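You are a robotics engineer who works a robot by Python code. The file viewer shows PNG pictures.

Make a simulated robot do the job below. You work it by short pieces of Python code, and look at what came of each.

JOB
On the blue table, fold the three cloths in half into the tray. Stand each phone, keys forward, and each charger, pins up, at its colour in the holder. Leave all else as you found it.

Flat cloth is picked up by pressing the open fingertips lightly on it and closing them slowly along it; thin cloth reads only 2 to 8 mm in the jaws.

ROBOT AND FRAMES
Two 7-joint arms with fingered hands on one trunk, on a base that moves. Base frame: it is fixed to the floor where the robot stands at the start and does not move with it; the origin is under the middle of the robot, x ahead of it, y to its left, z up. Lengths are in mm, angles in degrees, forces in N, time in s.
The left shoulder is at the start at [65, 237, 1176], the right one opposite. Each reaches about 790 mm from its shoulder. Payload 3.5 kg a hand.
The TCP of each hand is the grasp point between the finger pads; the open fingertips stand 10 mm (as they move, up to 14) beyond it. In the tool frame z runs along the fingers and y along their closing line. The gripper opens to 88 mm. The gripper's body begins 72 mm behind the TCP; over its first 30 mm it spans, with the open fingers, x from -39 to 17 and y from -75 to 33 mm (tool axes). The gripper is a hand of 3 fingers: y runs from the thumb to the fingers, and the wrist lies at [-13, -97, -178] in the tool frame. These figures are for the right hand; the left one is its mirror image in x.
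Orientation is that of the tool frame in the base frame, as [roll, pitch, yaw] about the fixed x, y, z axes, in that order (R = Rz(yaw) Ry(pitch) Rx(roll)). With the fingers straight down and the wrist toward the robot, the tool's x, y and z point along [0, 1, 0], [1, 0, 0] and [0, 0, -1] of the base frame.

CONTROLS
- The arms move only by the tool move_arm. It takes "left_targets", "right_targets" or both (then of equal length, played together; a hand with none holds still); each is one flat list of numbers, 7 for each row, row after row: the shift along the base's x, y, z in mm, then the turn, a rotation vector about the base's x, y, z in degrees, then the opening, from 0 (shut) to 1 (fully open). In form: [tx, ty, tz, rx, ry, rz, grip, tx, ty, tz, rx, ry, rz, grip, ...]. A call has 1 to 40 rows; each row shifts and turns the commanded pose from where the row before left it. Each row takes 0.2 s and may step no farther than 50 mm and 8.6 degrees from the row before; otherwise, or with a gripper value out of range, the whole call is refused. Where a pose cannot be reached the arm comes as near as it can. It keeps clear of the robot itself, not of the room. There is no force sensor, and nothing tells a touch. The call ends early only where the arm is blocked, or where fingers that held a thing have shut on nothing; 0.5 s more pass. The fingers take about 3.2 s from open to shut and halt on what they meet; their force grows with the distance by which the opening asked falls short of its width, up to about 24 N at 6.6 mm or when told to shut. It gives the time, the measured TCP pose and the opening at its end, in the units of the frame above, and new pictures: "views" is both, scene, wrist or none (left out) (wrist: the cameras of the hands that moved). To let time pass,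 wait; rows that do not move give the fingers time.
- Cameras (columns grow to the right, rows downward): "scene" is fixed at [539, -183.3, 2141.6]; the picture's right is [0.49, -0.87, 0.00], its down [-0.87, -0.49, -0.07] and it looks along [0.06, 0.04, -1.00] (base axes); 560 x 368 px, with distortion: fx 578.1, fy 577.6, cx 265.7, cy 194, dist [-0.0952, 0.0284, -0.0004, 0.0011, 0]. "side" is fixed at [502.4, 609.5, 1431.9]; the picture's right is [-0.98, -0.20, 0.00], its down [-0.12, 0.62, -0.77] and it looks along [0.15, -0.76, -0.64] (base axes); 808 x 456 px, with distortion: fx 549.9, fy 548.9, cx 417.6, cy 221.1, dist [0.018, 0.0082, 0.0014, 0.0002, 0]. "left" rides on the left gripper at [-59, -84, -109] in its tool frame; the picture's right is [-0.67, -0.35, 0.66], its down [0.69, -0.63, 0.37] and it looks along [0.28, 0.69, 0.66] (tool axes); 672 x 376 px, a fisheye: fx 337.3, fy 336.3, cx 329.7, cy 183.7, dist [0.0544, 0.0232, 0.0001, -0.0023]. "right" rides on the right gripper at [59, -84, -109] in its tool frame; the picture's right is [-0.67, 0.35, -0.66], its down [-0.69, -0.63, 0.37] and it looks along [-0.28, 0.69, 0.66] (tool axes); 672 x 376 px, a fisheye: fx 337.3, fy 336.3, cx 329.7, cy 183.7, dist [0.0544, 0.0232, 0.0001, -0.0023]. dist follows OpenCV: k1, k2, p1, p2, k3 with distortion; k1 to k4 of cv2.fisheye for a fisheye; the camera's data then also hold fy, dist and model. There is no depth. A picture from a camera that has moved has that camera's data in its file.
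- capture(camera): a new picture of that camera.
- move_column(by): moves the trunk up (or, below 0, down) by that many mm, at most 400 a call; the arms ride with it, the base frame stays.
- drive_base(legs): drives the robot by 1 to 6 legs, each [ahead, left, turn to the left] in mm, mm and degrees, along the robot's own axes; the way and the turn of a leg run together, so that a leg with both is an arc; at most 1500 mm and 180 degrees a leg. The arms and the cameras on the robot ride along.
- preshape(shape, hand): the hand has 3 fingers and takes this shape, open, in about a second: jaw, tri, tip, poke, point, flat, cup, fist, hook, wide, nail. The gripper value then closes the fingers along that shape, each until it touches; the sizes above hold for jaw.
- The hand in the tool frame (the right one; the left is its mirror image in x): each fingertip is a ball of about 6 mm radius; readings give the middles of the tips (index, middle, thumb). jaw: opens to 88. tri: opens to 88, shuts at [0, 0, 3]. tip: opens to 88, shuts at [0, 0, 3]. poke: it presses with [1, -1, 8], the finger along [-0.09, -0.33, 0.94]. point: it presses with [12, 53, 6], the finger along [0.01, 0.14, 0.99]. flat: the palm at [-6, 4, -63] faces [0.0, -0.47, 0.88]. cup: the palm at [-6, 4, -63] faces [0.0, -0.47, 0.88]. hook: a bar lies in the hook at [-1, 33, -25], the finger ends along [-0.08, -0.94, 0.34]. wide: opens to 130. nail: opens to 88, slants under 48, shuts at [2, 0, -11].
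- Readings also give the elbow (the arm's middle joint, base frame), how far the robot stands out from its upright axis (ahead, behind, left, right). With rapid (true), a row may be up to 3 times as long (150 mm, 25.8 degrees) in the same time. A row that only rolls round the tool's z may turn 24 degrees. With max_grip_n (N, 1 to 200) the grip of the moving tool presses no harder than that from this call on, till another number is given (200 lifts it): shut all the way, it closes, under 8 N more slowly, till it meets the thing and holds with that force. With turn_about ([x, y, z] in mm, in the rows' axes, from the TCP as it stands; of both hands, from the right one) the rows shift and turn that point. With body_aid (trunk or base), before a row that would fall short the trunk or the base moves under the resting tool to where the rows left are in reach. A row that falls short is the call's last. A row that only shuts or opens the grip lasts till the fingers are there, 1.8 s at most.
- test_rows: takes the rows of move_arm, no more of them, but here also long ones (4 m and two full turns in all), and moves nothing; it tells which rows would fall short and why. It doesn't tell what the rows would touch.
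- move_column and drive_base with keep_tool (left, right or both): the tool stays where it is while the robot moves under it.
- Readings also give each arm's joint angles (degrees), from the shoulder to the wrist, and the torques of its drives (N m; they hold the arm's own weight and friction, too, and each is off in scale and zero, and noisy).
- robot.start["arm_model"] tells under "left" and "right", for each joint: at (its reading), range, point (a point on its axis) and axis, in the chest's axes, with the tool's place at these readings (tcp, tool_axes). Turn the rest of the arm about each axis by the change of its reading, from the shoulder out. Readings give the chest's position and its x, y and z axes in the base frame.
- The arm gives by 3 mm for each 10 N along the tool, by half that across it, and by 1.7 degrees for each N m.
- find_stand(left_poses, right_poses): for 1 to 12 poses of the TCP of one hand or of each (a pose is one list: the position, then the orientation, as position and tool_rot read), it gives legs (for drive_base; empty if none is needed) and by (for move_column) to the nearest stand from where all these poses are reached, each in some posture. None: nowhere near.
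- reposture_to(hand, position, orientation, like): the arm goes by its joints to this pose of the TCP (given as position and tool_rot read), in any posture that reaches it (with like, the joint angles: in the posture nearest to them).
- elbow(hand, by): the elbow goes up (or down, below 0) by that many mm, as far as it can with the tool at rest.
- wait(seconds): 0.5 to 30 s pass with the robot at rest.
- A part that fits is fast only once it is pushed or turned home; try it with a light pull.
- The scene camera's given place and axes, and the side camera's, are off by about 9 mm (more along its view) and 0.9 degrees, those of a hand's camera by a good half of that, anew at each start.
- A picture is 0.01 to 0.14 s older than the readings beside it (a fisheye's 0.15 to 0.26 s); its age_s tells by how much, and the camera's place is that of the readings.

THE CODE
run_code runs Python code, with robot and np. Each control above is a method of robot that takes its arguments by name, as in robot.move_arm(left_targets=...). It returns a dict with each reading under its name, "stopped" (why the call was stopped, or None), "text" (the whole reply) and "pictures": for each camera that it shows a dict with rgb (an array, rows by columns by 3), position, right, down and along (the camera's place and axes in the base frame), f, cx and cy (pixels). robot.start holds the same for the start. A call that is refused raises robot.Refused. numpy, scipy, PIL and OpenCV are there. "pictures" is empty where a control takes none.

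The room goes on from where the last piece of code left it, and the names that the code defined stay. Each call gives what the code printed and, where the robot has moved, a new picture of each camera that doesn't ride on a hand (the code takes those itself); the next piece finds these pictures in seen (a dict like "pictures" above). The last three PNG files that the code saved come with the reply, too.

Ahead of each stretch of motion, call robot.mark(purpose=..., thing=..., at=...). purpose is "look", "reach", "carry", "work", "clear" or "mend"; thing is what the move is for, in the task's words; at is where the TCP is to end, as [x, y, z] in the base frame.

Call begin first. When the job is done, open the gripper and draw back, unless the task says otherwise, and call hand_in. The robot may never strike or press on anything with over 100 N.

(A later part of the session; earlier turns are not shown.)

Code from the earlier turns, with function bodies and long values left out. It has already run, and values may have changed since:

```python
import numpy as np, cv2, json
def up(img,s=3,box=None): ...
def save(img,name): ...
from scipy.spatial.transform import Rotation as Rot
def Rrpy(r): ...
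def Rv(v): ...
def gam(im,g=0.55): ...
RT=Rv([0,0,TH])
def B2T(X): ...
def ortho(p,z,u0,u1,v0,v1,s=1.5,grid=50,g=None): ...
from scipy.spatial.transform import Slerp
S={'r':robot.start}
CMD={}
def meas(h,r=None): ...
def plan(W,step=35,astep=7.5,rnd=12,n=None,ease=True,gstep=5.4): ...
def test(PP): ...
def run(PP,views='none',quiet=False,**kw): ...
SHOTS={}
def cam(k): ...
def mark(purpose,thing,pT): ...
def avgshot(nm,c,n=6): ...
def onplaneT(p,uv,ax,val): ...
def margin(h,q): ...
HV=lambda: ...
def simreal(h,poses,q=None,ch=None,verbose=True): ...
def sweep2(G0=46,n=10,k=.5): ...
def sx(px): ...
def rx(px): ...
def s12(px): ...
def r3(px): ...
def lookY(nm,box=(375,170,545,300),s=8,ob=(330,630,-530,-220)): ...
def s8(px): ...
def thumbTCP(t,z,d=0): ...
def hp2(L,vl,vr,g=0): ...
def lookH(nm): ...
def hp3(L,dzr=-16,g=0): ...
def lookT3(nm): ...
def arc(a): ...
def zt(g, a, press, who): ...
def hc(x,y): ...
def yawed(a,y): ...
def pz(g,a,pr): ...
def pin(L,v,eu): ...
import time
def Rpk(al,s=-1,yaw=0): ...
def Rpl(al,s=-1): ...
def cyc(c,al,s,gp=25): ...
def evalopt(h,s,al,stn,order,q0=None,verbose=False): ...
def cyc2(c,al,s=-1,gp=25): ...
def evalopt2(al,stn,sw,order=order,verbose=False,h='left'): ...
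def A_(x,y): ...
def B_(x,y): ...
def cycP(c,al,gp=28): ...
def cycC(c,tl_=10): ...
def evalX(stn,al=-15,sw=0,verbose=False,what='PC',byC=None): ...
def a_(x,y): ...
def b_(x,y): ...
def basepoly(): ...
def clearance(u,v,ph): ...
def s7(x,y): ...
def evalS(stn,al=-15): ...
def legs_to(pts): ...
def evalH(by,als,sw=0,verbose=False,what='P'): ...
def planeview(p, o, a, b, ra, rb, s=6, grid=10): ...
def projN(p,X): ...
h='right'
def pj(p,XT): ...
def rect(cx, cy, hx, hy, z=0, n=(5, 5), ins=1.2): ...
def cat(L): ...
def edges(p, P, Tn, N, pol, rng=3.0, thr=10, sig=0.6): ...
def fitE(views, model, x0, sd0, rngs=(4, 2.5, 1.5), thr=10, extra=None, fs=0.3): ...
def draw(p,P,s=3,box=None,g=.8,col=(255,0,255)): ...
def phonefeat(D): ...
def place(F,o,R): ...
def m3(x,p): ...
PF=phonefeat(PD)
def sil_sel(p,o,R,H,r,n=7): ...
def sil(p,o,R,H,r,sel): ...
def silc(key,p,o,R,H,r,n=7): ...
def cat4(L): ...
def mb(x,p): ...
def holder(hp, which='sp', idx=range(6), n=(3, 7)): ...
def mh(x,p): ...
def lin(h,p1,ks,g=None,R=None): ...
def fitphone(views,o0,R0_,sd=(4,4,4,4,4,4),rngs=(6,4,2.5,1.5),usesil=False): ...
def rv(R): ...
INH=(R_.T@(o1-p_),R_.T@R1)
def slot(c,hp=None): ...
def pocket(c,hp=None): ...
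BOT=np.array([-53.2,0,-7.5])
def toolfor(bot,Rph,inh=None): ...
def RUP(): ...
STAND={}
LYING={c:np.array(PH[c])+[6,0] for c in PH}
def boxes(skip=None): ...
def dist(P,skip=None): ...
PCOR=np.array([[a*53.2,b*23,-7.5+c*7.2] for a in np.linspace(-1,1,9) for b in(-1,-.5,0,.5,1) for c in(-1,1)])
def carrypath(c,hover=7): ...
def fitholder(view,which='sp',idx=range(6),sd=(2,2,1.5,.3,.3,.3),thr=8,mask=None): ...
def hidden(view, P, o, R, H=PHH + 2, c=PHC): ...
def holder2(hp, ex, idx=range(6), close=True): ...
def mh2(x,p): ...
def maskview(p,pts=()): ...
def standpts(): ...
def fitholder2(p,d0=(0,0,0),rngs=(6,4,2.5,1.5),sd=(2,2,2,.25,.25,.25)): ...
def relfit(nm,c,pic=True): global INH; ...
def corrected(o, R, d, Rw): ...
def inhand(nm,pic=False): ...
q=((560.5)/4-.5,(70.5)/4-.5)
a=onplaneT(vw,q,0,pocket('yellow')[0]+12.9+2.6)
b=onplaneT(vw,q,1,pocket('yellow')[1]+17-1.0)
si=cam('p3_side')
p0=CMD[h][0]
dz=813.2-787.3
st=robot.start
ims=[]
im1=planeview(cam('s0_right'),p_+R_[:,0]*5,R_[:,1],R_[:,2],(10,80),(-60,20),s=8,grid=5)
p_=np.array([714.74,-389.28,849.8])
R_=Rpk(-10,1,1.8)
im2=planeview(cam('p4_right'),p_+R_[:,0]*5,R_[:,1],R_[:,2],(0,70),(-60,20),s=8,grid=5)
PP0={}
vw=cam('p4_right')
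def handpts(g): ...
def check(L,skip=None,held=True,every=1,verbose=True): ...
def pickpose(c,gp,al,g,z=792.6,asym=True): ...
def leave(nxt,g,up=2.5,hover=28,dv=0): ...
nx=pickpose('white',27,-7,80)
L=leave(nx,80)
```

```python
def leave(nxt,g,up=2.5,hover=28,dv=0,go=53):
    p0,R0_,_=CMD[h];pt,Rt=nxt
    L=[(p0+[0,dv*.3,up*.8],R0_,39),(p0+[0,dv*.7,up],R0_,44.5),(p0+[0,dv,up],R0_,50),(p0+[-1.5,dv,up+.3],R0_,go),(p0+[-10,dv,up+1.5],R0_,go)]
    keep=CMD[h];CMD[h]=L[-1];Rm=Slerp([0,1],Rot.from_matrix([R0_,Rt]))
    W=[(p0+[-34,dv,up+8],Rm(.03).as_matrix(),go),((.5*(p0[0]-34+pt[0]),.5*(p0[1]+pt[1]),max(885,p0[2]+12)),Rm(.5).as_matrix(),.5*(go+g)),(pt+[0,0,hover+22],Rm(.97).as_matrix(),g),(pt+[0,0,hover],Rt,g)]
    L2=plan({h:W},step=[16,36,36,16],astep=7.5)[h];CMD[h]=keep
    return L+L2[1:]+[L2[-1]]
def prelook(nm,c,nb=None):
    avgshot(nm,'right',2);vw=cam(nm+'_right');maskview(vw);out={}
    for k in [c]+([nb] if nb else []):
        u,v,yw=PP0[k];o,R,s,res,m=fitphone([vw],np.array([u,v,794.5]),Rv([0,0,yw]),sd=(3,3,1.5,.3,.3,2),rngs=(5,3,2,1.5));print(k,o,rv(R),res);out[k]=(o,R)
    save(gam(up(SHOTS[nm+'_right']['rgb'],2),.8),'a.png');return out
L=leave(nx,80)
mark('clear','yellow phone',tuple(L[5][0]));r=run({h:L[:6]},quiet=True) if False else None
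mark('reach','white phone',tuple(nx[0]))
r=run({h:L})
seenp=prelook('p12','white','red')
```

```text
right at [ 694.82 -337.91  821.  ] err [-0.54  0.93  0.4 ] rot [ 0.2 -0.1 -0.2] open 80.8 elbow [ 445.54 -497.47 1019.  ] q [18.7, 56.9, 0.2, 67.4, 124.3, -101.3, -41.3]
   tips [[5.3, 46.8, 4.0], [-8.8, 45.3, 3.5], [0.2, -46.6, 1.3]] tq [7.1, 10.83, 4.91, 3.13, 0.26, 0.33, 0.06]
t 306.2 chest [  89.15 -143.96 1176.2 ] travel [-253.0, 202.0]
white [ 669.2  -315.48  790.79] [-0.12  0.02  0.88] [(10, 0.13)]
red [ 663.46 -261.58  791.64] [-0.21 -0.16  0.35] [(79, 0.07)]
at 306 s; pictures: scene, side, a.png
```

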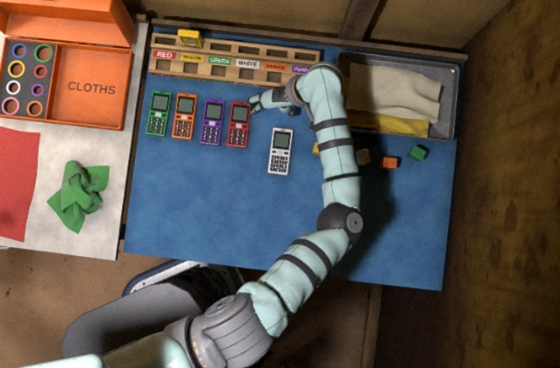

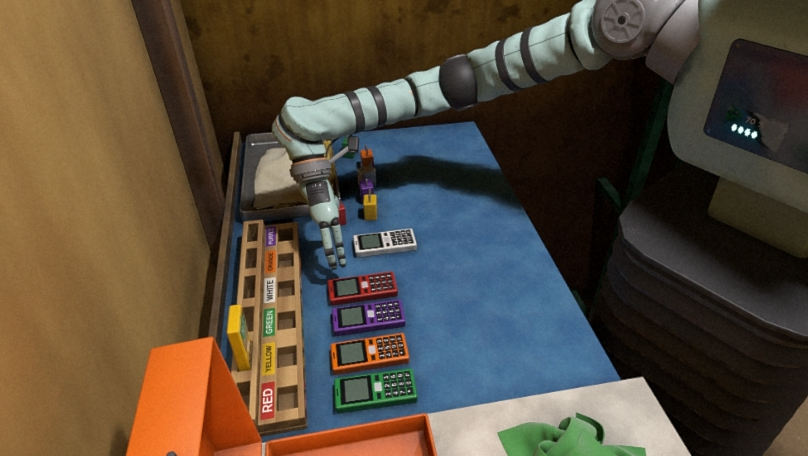

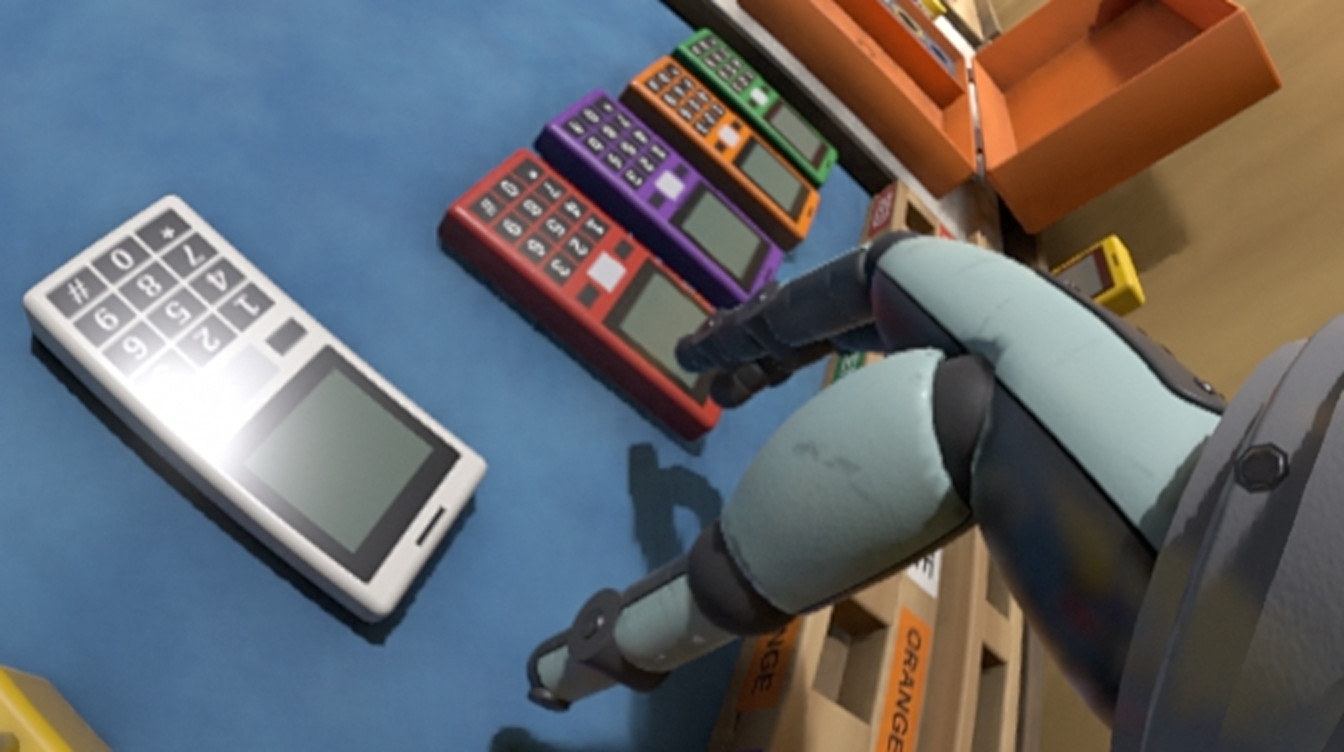

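```python
time.sleep(.5);avgshot('p13','right',2);avgshot('p13','scene',6);avgshot('p13','side',6)
vw=cam('p13_right');maskview(vw)
u,v,yw=PP0['red'];o,R,s,res,m=fitphone([vw],np.array([u,v,794.5]),Rv([0,0,yw]),sd=(3,3,1.5,.3,.3,2),rngs=(5,3,2,1.5));print('red',o,rv(R),res)
ims=[gam(ortho(cam(k),794.5,540,760,-480,-30,2.6,50),.7) for k in('p11_scene','p13_scene')]
save(np.vstack(ims),'a.png')
save(np.vstack([gam(up(SHOTS[k]['rgb'],4,(210,190,520,330)),.7) for k in('p11_side','p13_side')]),'b.png')
```

```text
red [ 663.47 -261.47  791.54] [-0.19 -0.13  0.38] [(79, 0.08)]
at 306 s; pictures: a.png, b.png
```

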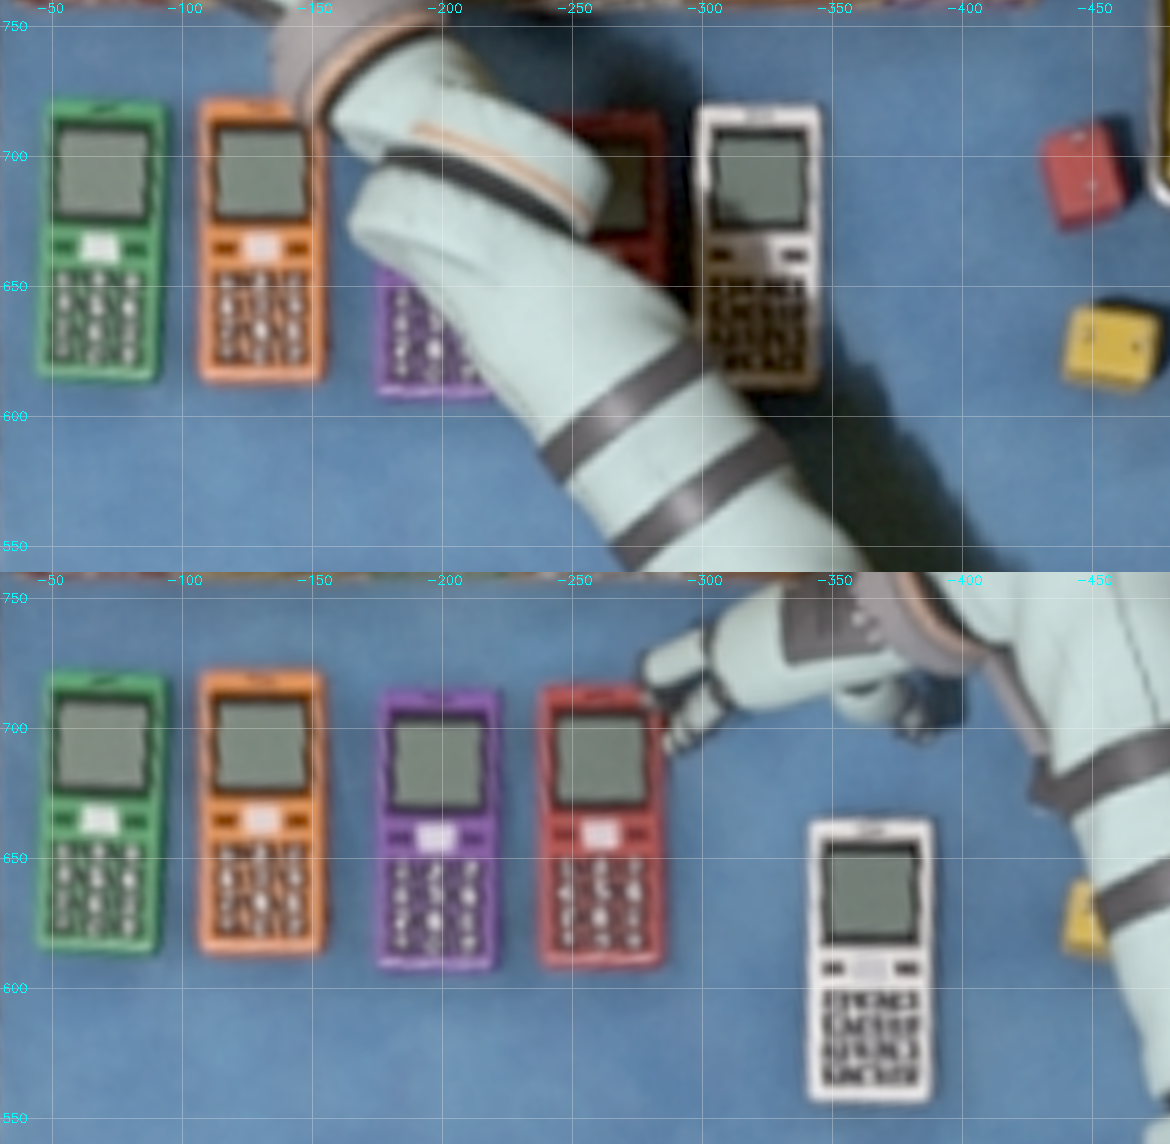

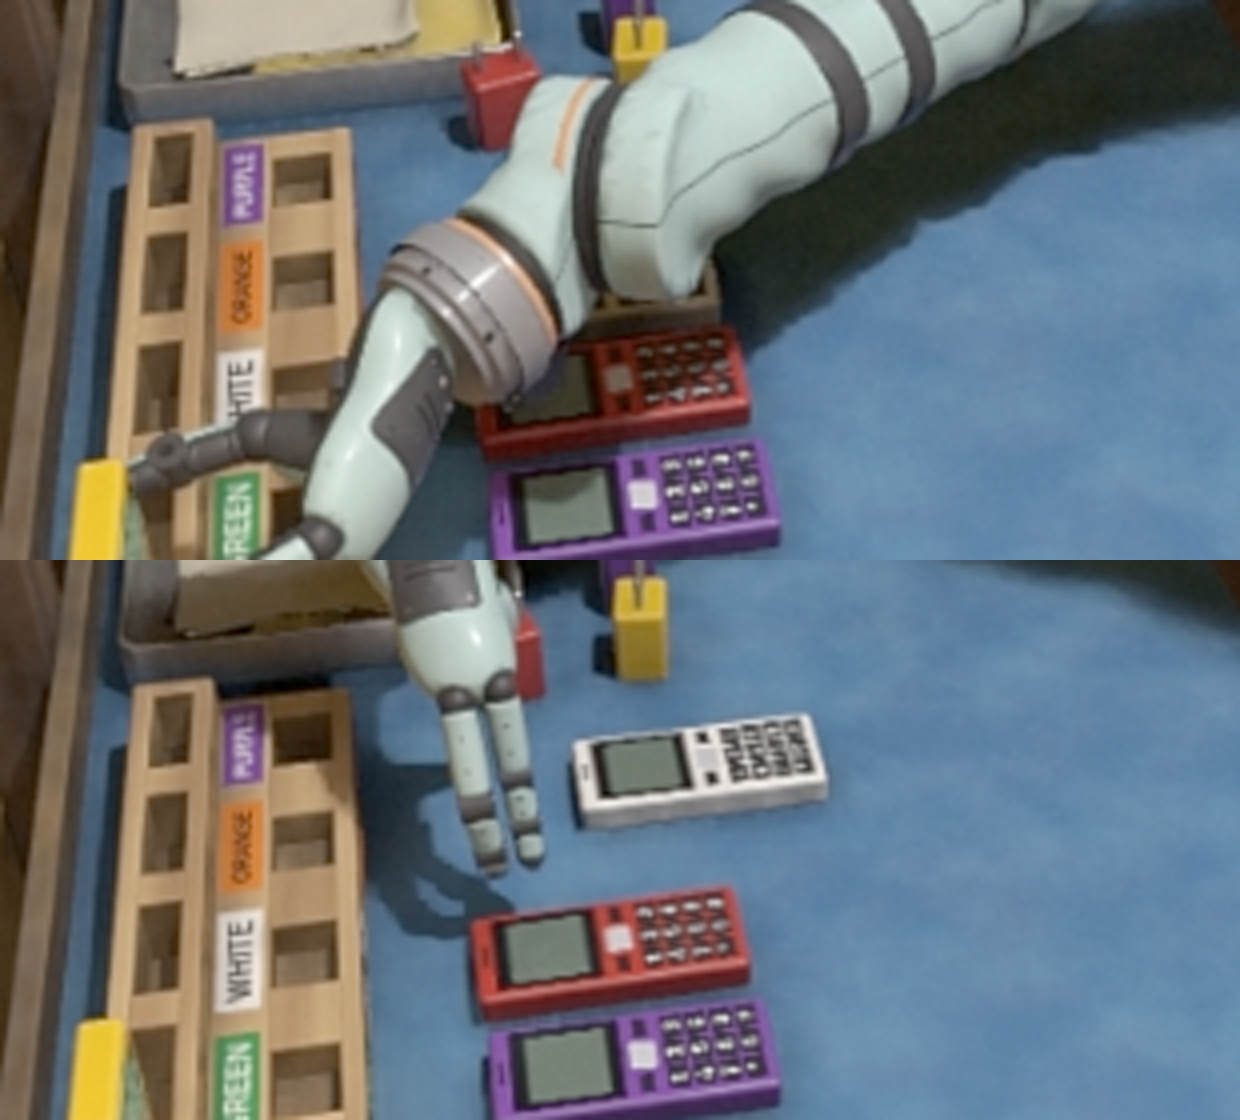

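```python
def locate(c,nm,guess=None):
    u,v,yw=PP0[c]-[.5,.6,0] if guess is None else guess
    def m(x,p): return place(PF,np.array([x[0],x[1],794.5]),Rv([0,0,x[2]]))
    x,s,res=fitE([cam(nm+'_side'),cam(nm+'_scene')],m,[u,v,yw],[3,3,2],rngs=(2,1.5,1.2));print(c,x.round(2),res);PP0[c]=x+[.5,.6,0];LYING[c]=x[:2];return x
locate('white','p13',(610.8,-364.8,0))
o,R,s,res,m=fitphone([vw],np.array([611,-364.5,792]),np.eye(3),sd=(3,3,2,.3,.3,2),rngs=(8,5,3,2,1.5));print('hand cam',o,rv(R),res)
pt,Rt=pickpose('white',28,-7,54,z=792,asym=False);pt=pt+[.4,-.9,0]
mark('reach','white phone',tuple(pt))
P=plan({h:[(pt+[4,2,24],Rt,56),(pt+[0,0,12],Rt,54),(pt,Rt,54)]},step=[16,10,7]);check(P[h],held=False,skip='white')
```

```text
white [ 611.4  -364.8    -0.04] [(92, 0.1), (94, 0.23)]
hand cam [ 611.99 -365.28  791.91] [ 0.14 -0.23 -0.26] [(79, 0.08)]
[ 691. -341.  820.] 79 e 0 d 521 m 40 el [ 445. -498. 1018.] obj  hand (18, 'red') cam (99, 'ch_yellow')
[ 681. -346.  819.] 73 e 0 d 514 m 40 el [ 436. -507. 1017.] obj  hand (22, 'red') cam (97, 'ch_yellow')
[ 670. -351.  818.] 68 e 0 d 506 m 39 el [ 425. -516. 1015.] obj  hand (25, 'ch_red') cam (96, 'ch_yellow')
[ 658. -356.  817.] 63 e 0 d 498 m 39 el [ 415. -524. 1014.] obj  hand (23, 'ch_red') cam (95, 'ch_yellow')
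[ 648. -361.  815.] 57 e 0 d 491 m 39 el [ 405. -531. 1013.] obj  hand (24, 'table') cam (93, 'ch_yellow')
[ 642. -364.  809.] 55 e 0 d 489 m 40 el [ 399. -533. 1009.] obj  hand (18, 'table') cam (87, 'ch_yellow')
[ 640. -365.  801.] 54 e 0 d 491 m 41 el [ 397. -531. 1005.] obj  hand (10, 'table') cam (79, 'ch_yellow')
[ 640. -365.  795.] 54 e 0 d 494 m 42 el [ 397. -528. 1001.] obj  hand (4, 'table') cam (73, 'ch_yellow')
[ 640. -365.  792.] 54 e 0 d 495 m 42 el [ 397. -527. 1000.] obj  hand (1, 'table') cam (71, 'ch_yellow')
at 306 s; pictures: none, as the robot has not moved
```

```python
def grasp(L,c,nm,gsq=30):
    global INH
    L=list(L)
    if L[-1][2]!=gsq: L.append((L[-1][0],L[-1][1],gsq))
    r=run({h:L})
    avgshot(nm,'right',2);vw=cam(nm+'_right');maskview(vw);p_,R_=meas(h);u,v,yw=PP0[c]
    o,R,s,res,m=fitphone([vw],np.array([u,v-(1.5 if ASYM else 0),794.5]),Rv([0,0,yw]),sd=(3,4,2,2,2,4),rngs=(9,6,4,2.5,1.5));INH=(R_.T@(o-p_),R_.T@R)
    print(c,o,rv(R),res,'in hand',INH[0]);save(draw(vw,m(vw),2,box=(0,0,672,376)),'a.png');return r
ASYM=False
r=grasp(P[h],'white','p14')
```

```text
right at [ 640.04 -364.43  792.8 ] err [-0.26  0.69  0.8 ] rot [ 0.2  -0.2  -0.29] open 37.8 elbow [ 393.95 -530.09 1003.  ] q [4.5, 55.2, 6.4, 78.4, 122.3, -97.4, -43.4]
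   tips [[4.9, 26.9, 3.1], [-9.6, 27.5, 3.3], [-0.3, -25.9, 3.5]] tq [5.2, 10.43, 4.99, 2.96, 0.39, 0.24, 0.1]
t 309.3 chest [  88.64 -144.39 1177.  ] travel [-253.0, 202.0]
white [ 611.88 -363.19  794.77] [ 0.12 -0.22  0.18] [(76, 0.07)] in hand [28.21  1.08  1.38]
at 309 s; pictures: scene, side, a.png
```

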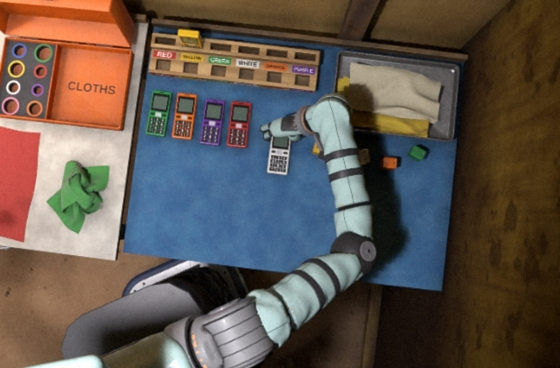

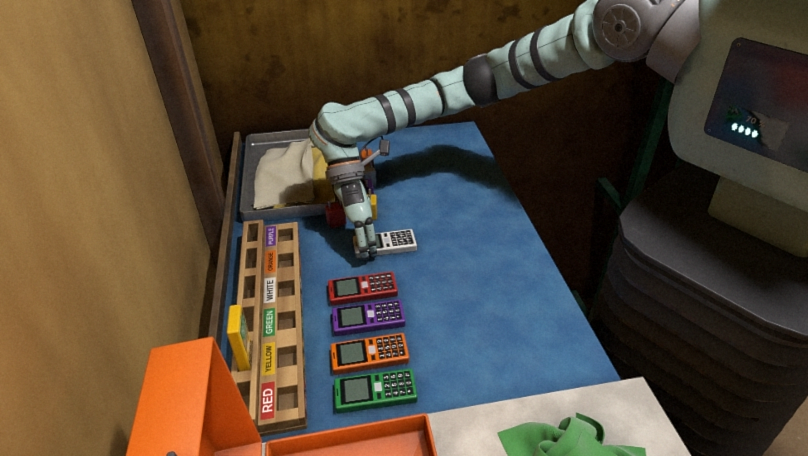

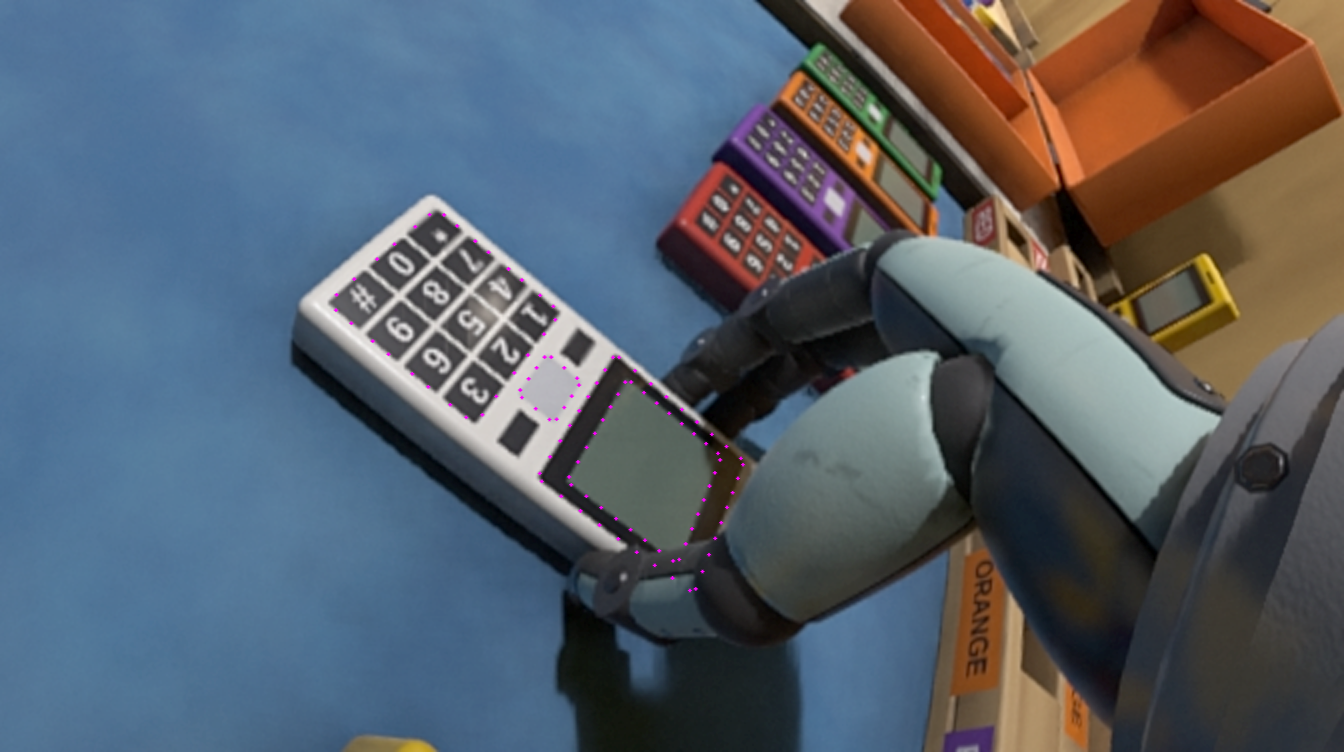

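```python
OFF=np.array([1.2,-1.8,0.])
def carrypath(c,hover=4.5,lift=24):
    pt,Rt=toolfor(slot(c)+OFF+[0,0,hover],RUP());p0,R0_,g=CMD[h]
    Rm=Slerp([0,1],Rot.from_matrix([R0_,Rt]))
    W=[(p0+[0,0,lift],R0_,g),((.55*p0[0]+.45*(pt[0]-45),.5*(p0[1]+pt[1]),pt[2]-10),Rm(.42).as_matrix(),g),(pt+[-44,0,14],Rm(.95).as_matrix(),g),(pt+[-5,0,4],Rt,g),(pt,Rt,g)]
    L=plan({h:W},step=[13,36,36,22,6],astep=7.5)[h];return L+[L[-1]]
L=carrypath('white');check(L,'white');test({h:L})
```

```text
[ 640. -365.  797.] 30 e 0 d 493 m 41 el [ 397. -531. 1005.] obj (4, 'table') hand (6, 'table') cam (75, 'ch_yellow')
[ 641. -365.  808.] 30 e 0 d 489 m 40 el [ 398. -535. 1011.] obj (15, 'table') hand (17, 'table') cam (86, 'ch_yellow')
[ 646. -361.  822.] 30 e 0 d 478 m 42 el [ 395. -539. 1013.] obj (25, 'table') hand (32, 'table') cam (98, 'ch_yellow')
[ 658. -352.  837.] 30 e 0 d 462 m 47 el [ 388. -539. 1008.] obj (31, 'table') hand (40, 'ch_red') cam (106, 'ch_yellow')
[ 670. -343.  853.] 30 e 0 d 446 m 51 el [ 382. -537.  999.] obj (37, 'table') hand (55, 'ch_red') cam (113, 'ch_yellow')
[ 683. -333.  869.] 30 e 0 d 431 m 47 el [ 377. -531.  989.] obj (37, 'red') hand (65, 'red') cam (119, 'ch_yellow')
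[ 695. -324.  884.] 30 e 0 d 418 m 43 el [ 373. -522.  977.] obj (38, 'red') hand (77, 'red') cam (124, 'ch_yellow')
[ 708. -315.  896.] 30 e 0 d 407 m 40 el [ 368. -508.  962.] obj (40, 'red') hand (87, 'red') cam (125, 'ch_yellow')
[ 720. -307.  901.] 30 e 0 d 401 m 38 el [ 361. -489.  943.] obj (38, 'red') hand (90, 'front') cam (119, 'ch_yellow')
[ 733. -300.  905.] 30 e 0 d 398 m 38 el [ 354. -466.  926.] obj (36, 'red') hand (87, 'front') cam (112, 'ch_yellow')
[ 745. -292.  908.] 30 e 0 d 398 m 38 el [ 348. -442.  912.] obj (36, 'red') hand (88, 'front') cam (107, 'ch_yellow')
[ 758. -285.  912.] 30 e 0 d 402 m 39 el [ 342. -419.  901.] obj (31, 'front') hand (90, 'front') cam (102, 'ch_yellow')
[ 770. -278.  916.] 30 e 0 d 409 m 41 el [ 339. -399.  894.] obj (27, 'front') hand (92, 'back') cam (95, 'ch_red')
[ 783. -271.  919.] 30 e 0 d 421 m 39 el [ 339. -384.  891.] obj (29, 'front') hand (89, 'back') cam (90, 'ch_red')
[ 801. -268.  917.] 30 e 0 d 439 m 39 el [ 348. -376.  893.] obj (16, 'back') hand (81, 'st_yellow') cam (87, 'ch_red')
[ 819. -268.  912.] 30 e 0 d 459 m 39 el [ 362. -371.  897.] obj (9, 'back') hand (73, 'st_yellow') cam (82, 'front')
[ 828. -268.  908.] 30 e 0 d 469 m 38 el [ 368. -368.  900.] obj (6, 'back') hand (69, 'st_yellow') cam (72, 'front')
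[ 830. -268.  907.] 30 e 0 d 471 m 37 el [ 370. -367.  900.] obj (4, 'back') hand (68, 'st_yellow') cam (70, 'front')
[ 830. -268.  907.] 30 e 0 d 471 m 37 el [ 370. -367.  900.] obj (4, 'back') hand (68, 'st_yellow') cam (70, 'front')
TEST 19 rows: ['every row is in reach']
at 309 s; pictures: scene, side
```

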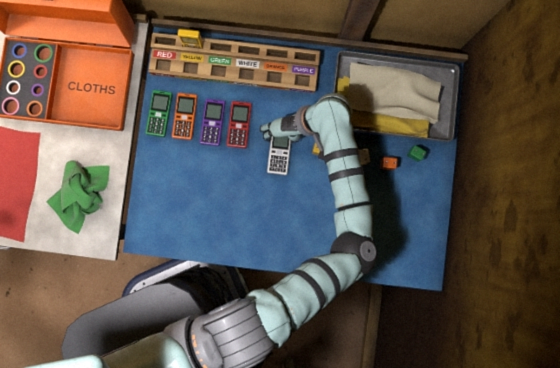

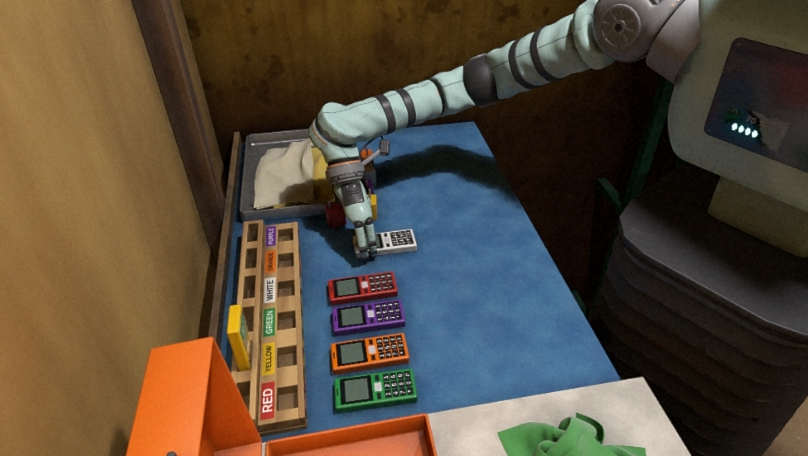

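```python
DH=np.array([.5,-.5,0])
def carry(c,L,nm):
    mark('carry',c+' phone',tuple(L[-1][0]-[0,0,35]));LYING.pop(c,None)
    r=run({h:L});avgshot(nm,'right',2);avgshot(nm,'side',6);avgshot(nm,'scene',6)
    return relfit(nm,c)
o,R,sl,out=carry('white',L,'p15')
```

```text
right at [ 829.56 -266.91  907.3 ] err [-0.48  0.99  0.7 ] rot [0.09 0.36 0.16] open 37.4 elbow [ 374.17 -429.68  918.  ] q [12.0, 29.1, 18.6, 86.0, 89.1, -31.2, -131.5]
   tips [[4.9, 26.9, 3.1], [-9.6, 27.5, 3.3], [0.1, -26.0, 2.2]] tq [7.3, 7.96, 2.91, 5.66, 0.2, 0.54, 0.06]
t 313.1 chest [  88.65 -143.85 1176.8 ] travel [-253.0, 202.0]
foot [ 834.72 -265.02  825.4 ] turn [0.96 0.51 0.47] [(69, 0.09)] | holder shift [ 2.17 -1.51  0.26 -0.11 -0.2   0.11] [(130, 0.39)] slot seen [ 836.41 -266.15  821.27] 
  -> slot-foot [ 1.69 -1.12 -4.13]
   side slot-foot [ 0.35 -0.25 -4.25] [0.14 0.59 0.48] [(57, 0.15)]
   scene slot-foot [ 0.12 -1.66 -4.1 ] [0.25 0.15 0.5 ] [(74, 0.21)]
at 313 s; pictures: scene, side, b.png, a.png
```

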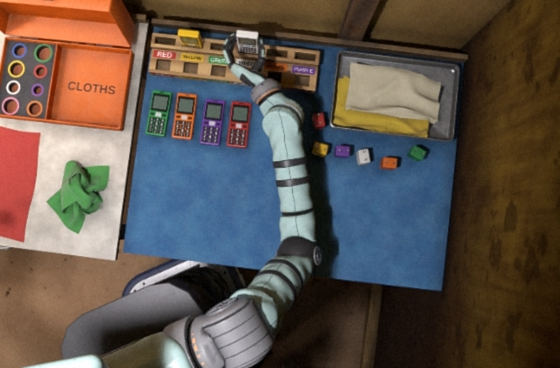

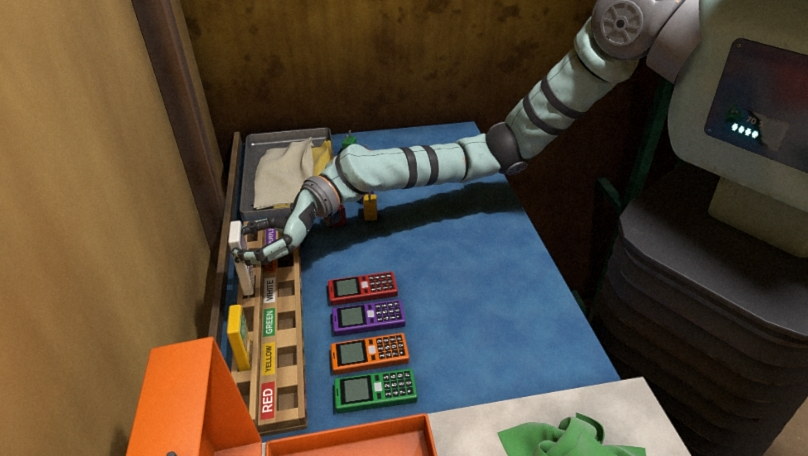

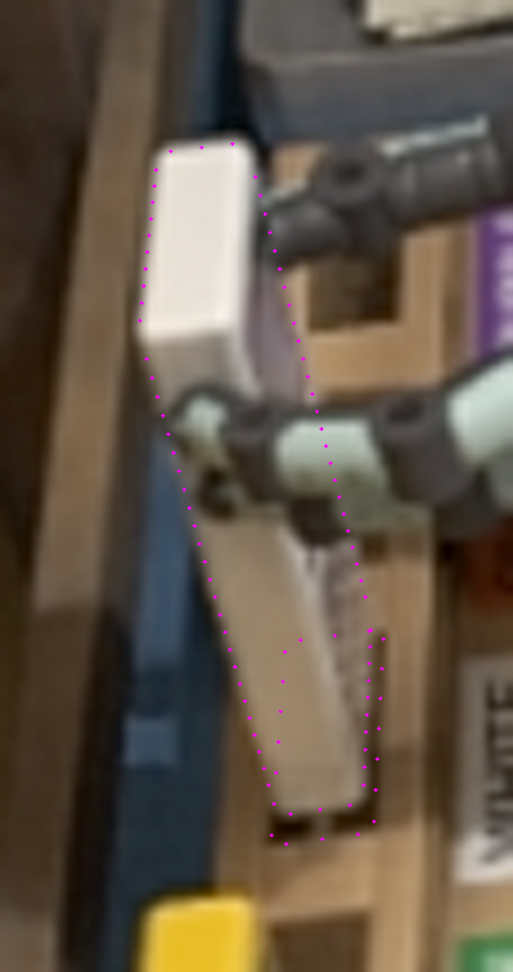

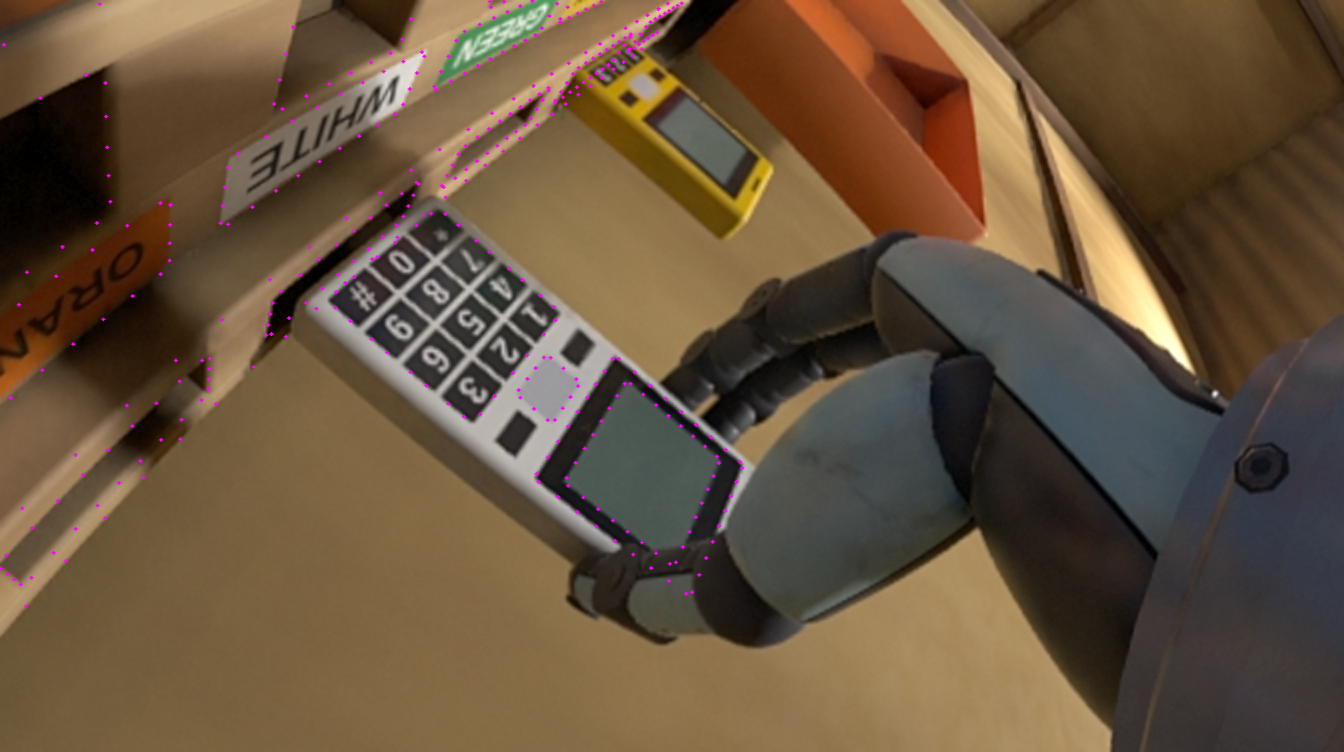

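```python
def insert(c,o,R,sl,d,nm,depth=30.3):
    foot=o+R@BOT;gap=foot[2]-sl[2]
    p1,R1,g=corrected(o,R,np.array([d[0],d[1],0]),RUP())
    r=run({h:[(p1+[0,0,-max(0,gap-2.8)],R1,g),(p1+[0,0,-gap+1],R1,g),(p1+[0,0,-gap-2.5],R1,g),(p1+[0,0,-gap-7],R1,g)]})
    o2,R2,x=inhand(nm,True);ez=meas(h)[0][2]-CMD[h][0][2]
    if np.abs(x[:3]).max()>1.5 or ez>2.2: print('NOT FREE');return False
    p0=CMD[h][0];dz=depth-7
    r=run({h:[(p0+[0,0,-dz*k],R1,g) for k in(.25,.55,.8,.95,1)]})
    o2,R2,x=inhand(nm+'b',True);STAND[c]=1;return True
insert('white',o,R,sl,(.7,-1.1),'p16')
```

```text
right at [ 829.25 -266.34  895.9 ] err [-0.75  1.24  0.44] rot [0.16 0.38 0.19] open 37.2 elbow [ 371.1  -424.06  915.  ] q [12.0, 27.9, 18.6, 84.6, 90.2, -30.3, -135.6]
   tips [[4.9, 26.9, 3.1], [-9.6, 27.5, 3.3], [-1.5, -26.1, 2.8]] tq [6.51, 7.92, 3.29, 5.29, 0.14, 0.45, -0.02]
t 314.4 chest [  88.82 -143.71 1176.8 ] travel [-253.0, 202.0]
moved in hand [-0.23 -0.54  0.76 -0.98 -0.14 -0.52] [(59, 0.09)] foot [ 835.   -267.3   814.81] turn [-0.91 -0.11 -0.5 ]
right at [ 829.44 -266.42  873.  ] err [-0.57  1.17  0.84] rot [0.15 0.28 0.19] open 37.0 elbow [ 369.04 -413.44  910.  ] q [12.7, 25.5, 19.9, 80.5, 96.4, -31.1, -145.1]
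   tips [[4.9, 26.9, 3.1], [-9.0, 28.2, 2.6], [-0.3, -26.1, 1.5]] tq [7.55, 7.04, 2.79, 5.36, 0.23, 0.35, 0.03]
t 315.7 chest [  88.6  -143.72 1176.8 ] travel [-253.0, 202.0]
moved in hand [-0.06 -0.58  0.62 -0.83 -0.43 -0.45] [(50, 0.08)] foot [ 835.77 -267.28  791.83] turn [-0.77 -0.5  -0.42]
at 316 s; pictures: scene, side, a.png
```

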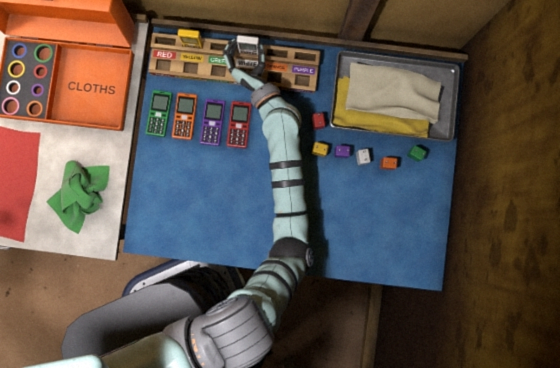

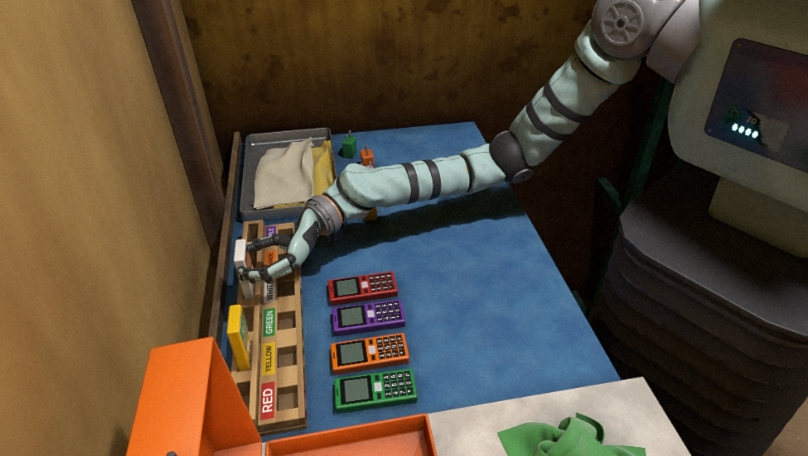

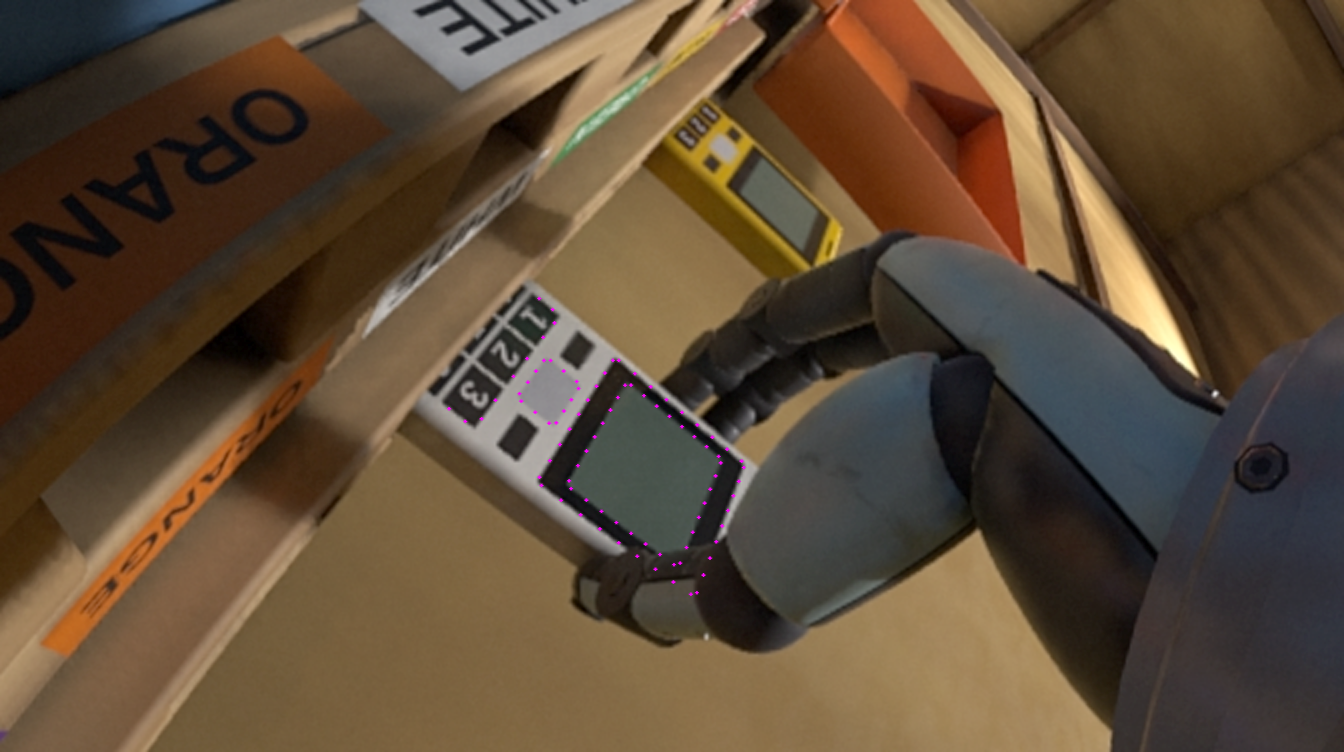

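```python
def lookfix(nm):
    avgshot(nm,'side',5);avgshot(nm,'scene',5)
nx=pickpose('red',32,-7,80);L=leave(nx,80,up=-.7,hover=20);L.append(L[-1]);check(L[4:],held=False,every=2)
mark('reach','red phone',tuple(nx[0]))
r=run({h:L})
seenp=prelook('p17','red','purple')
```

```text
[ 801. -268.  878.] 53 e 0 d 461 m 41 el [ 351. -441.  913.] obj  hand (14, 'st_white') cam (58, 'table')
[ 781. -269.  881.] 57 e 0 d 434 m 48 el [ 351. -457.  921.] obj  hand (31, 'st_white') cam (83, 'ch_red')
[ 764. -271.  883.] 62 e 0 d 423 m 44 el [ 369. -477.  940.] obj  hand (46, 'st_white') cam (103, 'ch_red')
[ 746. -272.  883.] 66 e 0 d 427 m 45 el [ 395. -499.  973.] obj  hand (62, 'st_white') cam (126, 'ch_red')
[ 729. -274.  868.] 71 e 0 d 446 m 51 el [ 418. -509. 1001.] obj  hand (59, 'front') cam (134, 'ch_yellow')
[ 712. -276.  851.] 76 e 0 d 473 m 55 el [ 440. -505. 1022.] obj  hand (45, 'red') cam (136, 'ch_red')
[ 697. -277.  831.] 80 e 0 d 503 m 43 el [ 459. -490. 1030.] obj  hand (27, 'red') cam (129, 'ch_red')
[ 695. -277.  813.] 80 e 0 d 518 m 41 el [ 464. -478. 1025.] obj  hand (9, 'red') cam (115, 'ch_red')
[ 695. -277.  813.] 80 e 0 d 518 m 41 el [ 464. -478. 1025.] obj  hand (9, 'red') cam (115, 'ch_red')
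right at [ 695.28 -275.67  814.  ] err [-0.07  1.57  1.4 ] rot [ 0.2  0.1 -0.2] open 80.8 elbow [ 454.04 -464.17  999.  ] q [23.3, 50.5, -1.1, 70.1, 116.7, -100.4, -35.3]
   tips [[6.0, 46.4, 2.9], [-9.7, 44.7, 3.2], [-0.1, -47.1, 1.6]] tq [8.28, 9.5, 4.43, 3.81, 0.28, 0.36, 0.09]
t 320.4 chest [  89.1  -143.82 1176.  ] travel [-253.0, 202.0]
red [ 663.58 -261.29  794.83] [ 0.04 -0.12  0.26] [(96, 0.09)]
purple [ 662.04 -198.23  794.71] [-0.17 -0.18 -0.61] [(80, 0.12)]
at 320 s; pictures: scene, side, a.png
```

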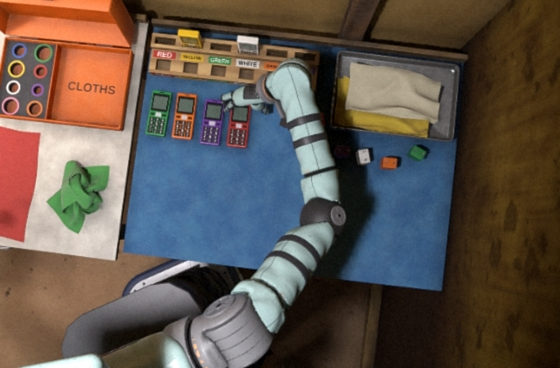

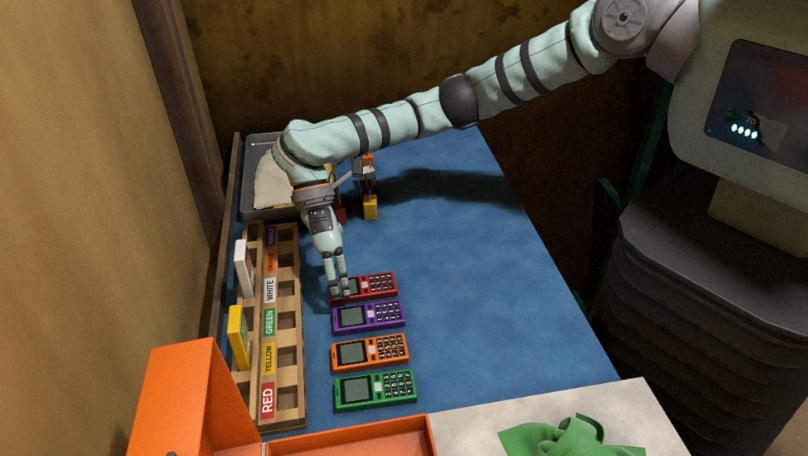

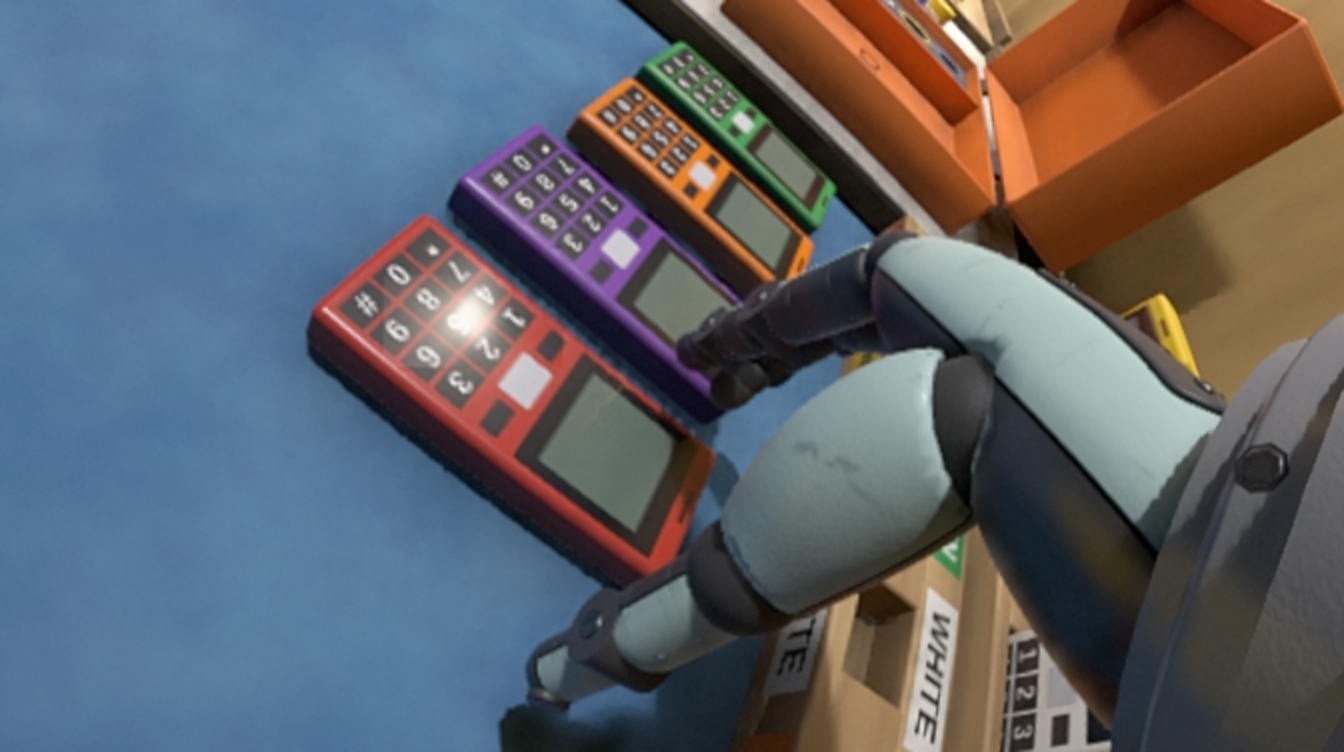

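```python
def asymgrasp(c,seenp,clear=6.2,z=793.0,shift=2.3):
    o,R=seenp[c];p_,R_=meas(h);p0,R0_,g0=CMD[h];err=p_-p0
    yf=np.mean([t[1] for t in S['r']['right_fingertips'][:2]]);yl=(R.T@(p_+R_[:,1]*yf-o))[1]
    ey=R[:,1];pa=p0+ey*(23.1+clear-yl);pa[2]=z-min(err[2],1)*.8
    yc=(R.T@(pa+err-o))[1];tot=-shift-yc;print('finger from side',round(yl-23.1,1),'tcp travel',round(tot,1))
    L=[(p0+(pa-p0)*[min(1,k*2.5),min(1,k*2.5),k],R0_,g0) for k in(.2,.5,.75,.92,1)]
    gs=list(np.arange(g0-5.4,41,-5.4))+[39,34,30];n=len(gs)-2
    for i,g in enumerate(gs): L.append((pa+ey*tot*min(1,max(0,(i+.2)/(n-.3))),R0_,g))
    return L
ASYM=True
L=asymgrasp('red',seenp);print([(round(p[1],1),round(p[2],1),round(g)) for p,R,g in L])
r=grasp(L,'red','p18')
```

```text
finger from side 7.9 tcp travel 14.0
[(np.float64(-278.1), np.float64(808.5), 80), (np.float64(-279.0), np.float64(802.4), 80), (np.float64(-279.0), np.float64(797.3), 80), (np.float64(-279.0), np.float64(793.8), 80), (np.float64(-279.0), np.float64(792.2), 80), (np.float64(-278.6), np.float64(792.2), 75), (np.float64(-276.8), np.float64(792.2), 69), (np.float64(-275.0), np.float64(792.2), 64), (np.float64(-273.2), np.float64(792.2), 58), (np.float64(-271.4), np.float64(792.2), 53), (np.float64(-269.5), np.float64(792.2), 48), (np.float64(-267.7), np.float64(792.2), 42), (np.float64(-265.9), np.float64(792.2), 39), (np.float64(-265.0), np.float64(792.2), 34), (np.float64(-265.0), np.float64(792.2), 30)]
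right at [ 694.91 -263.59  793.5 ] err [-0.39  1.42  1.29] rot [ 0.1  -0.   -0.19] open 37.2 elbow [ 454.6  -452.48  990.  ] q [24.2, 47.8, -2.1, 67.7, 113.5, -98.2, -37.7]
   tips [[5.3, 25.5, 2.8], [-9.8, 25.9, 3.2], [0.1, -27.3, 3.3]] tq [8.67, 9.34, 4.33, 3.53, 0.37, 0.27, 0.04]
t 324.7 chest [  89.23 -143.77 1176.  ] travel [-253.0, 202.0]
red [ 662.19 -263.22  794.91] [ 0.24 -0.41 -1.93] [(88, 0.08)] in hand [32.65  0.3   2.59]
at 325 s; pictures: scene, side, a.png
```

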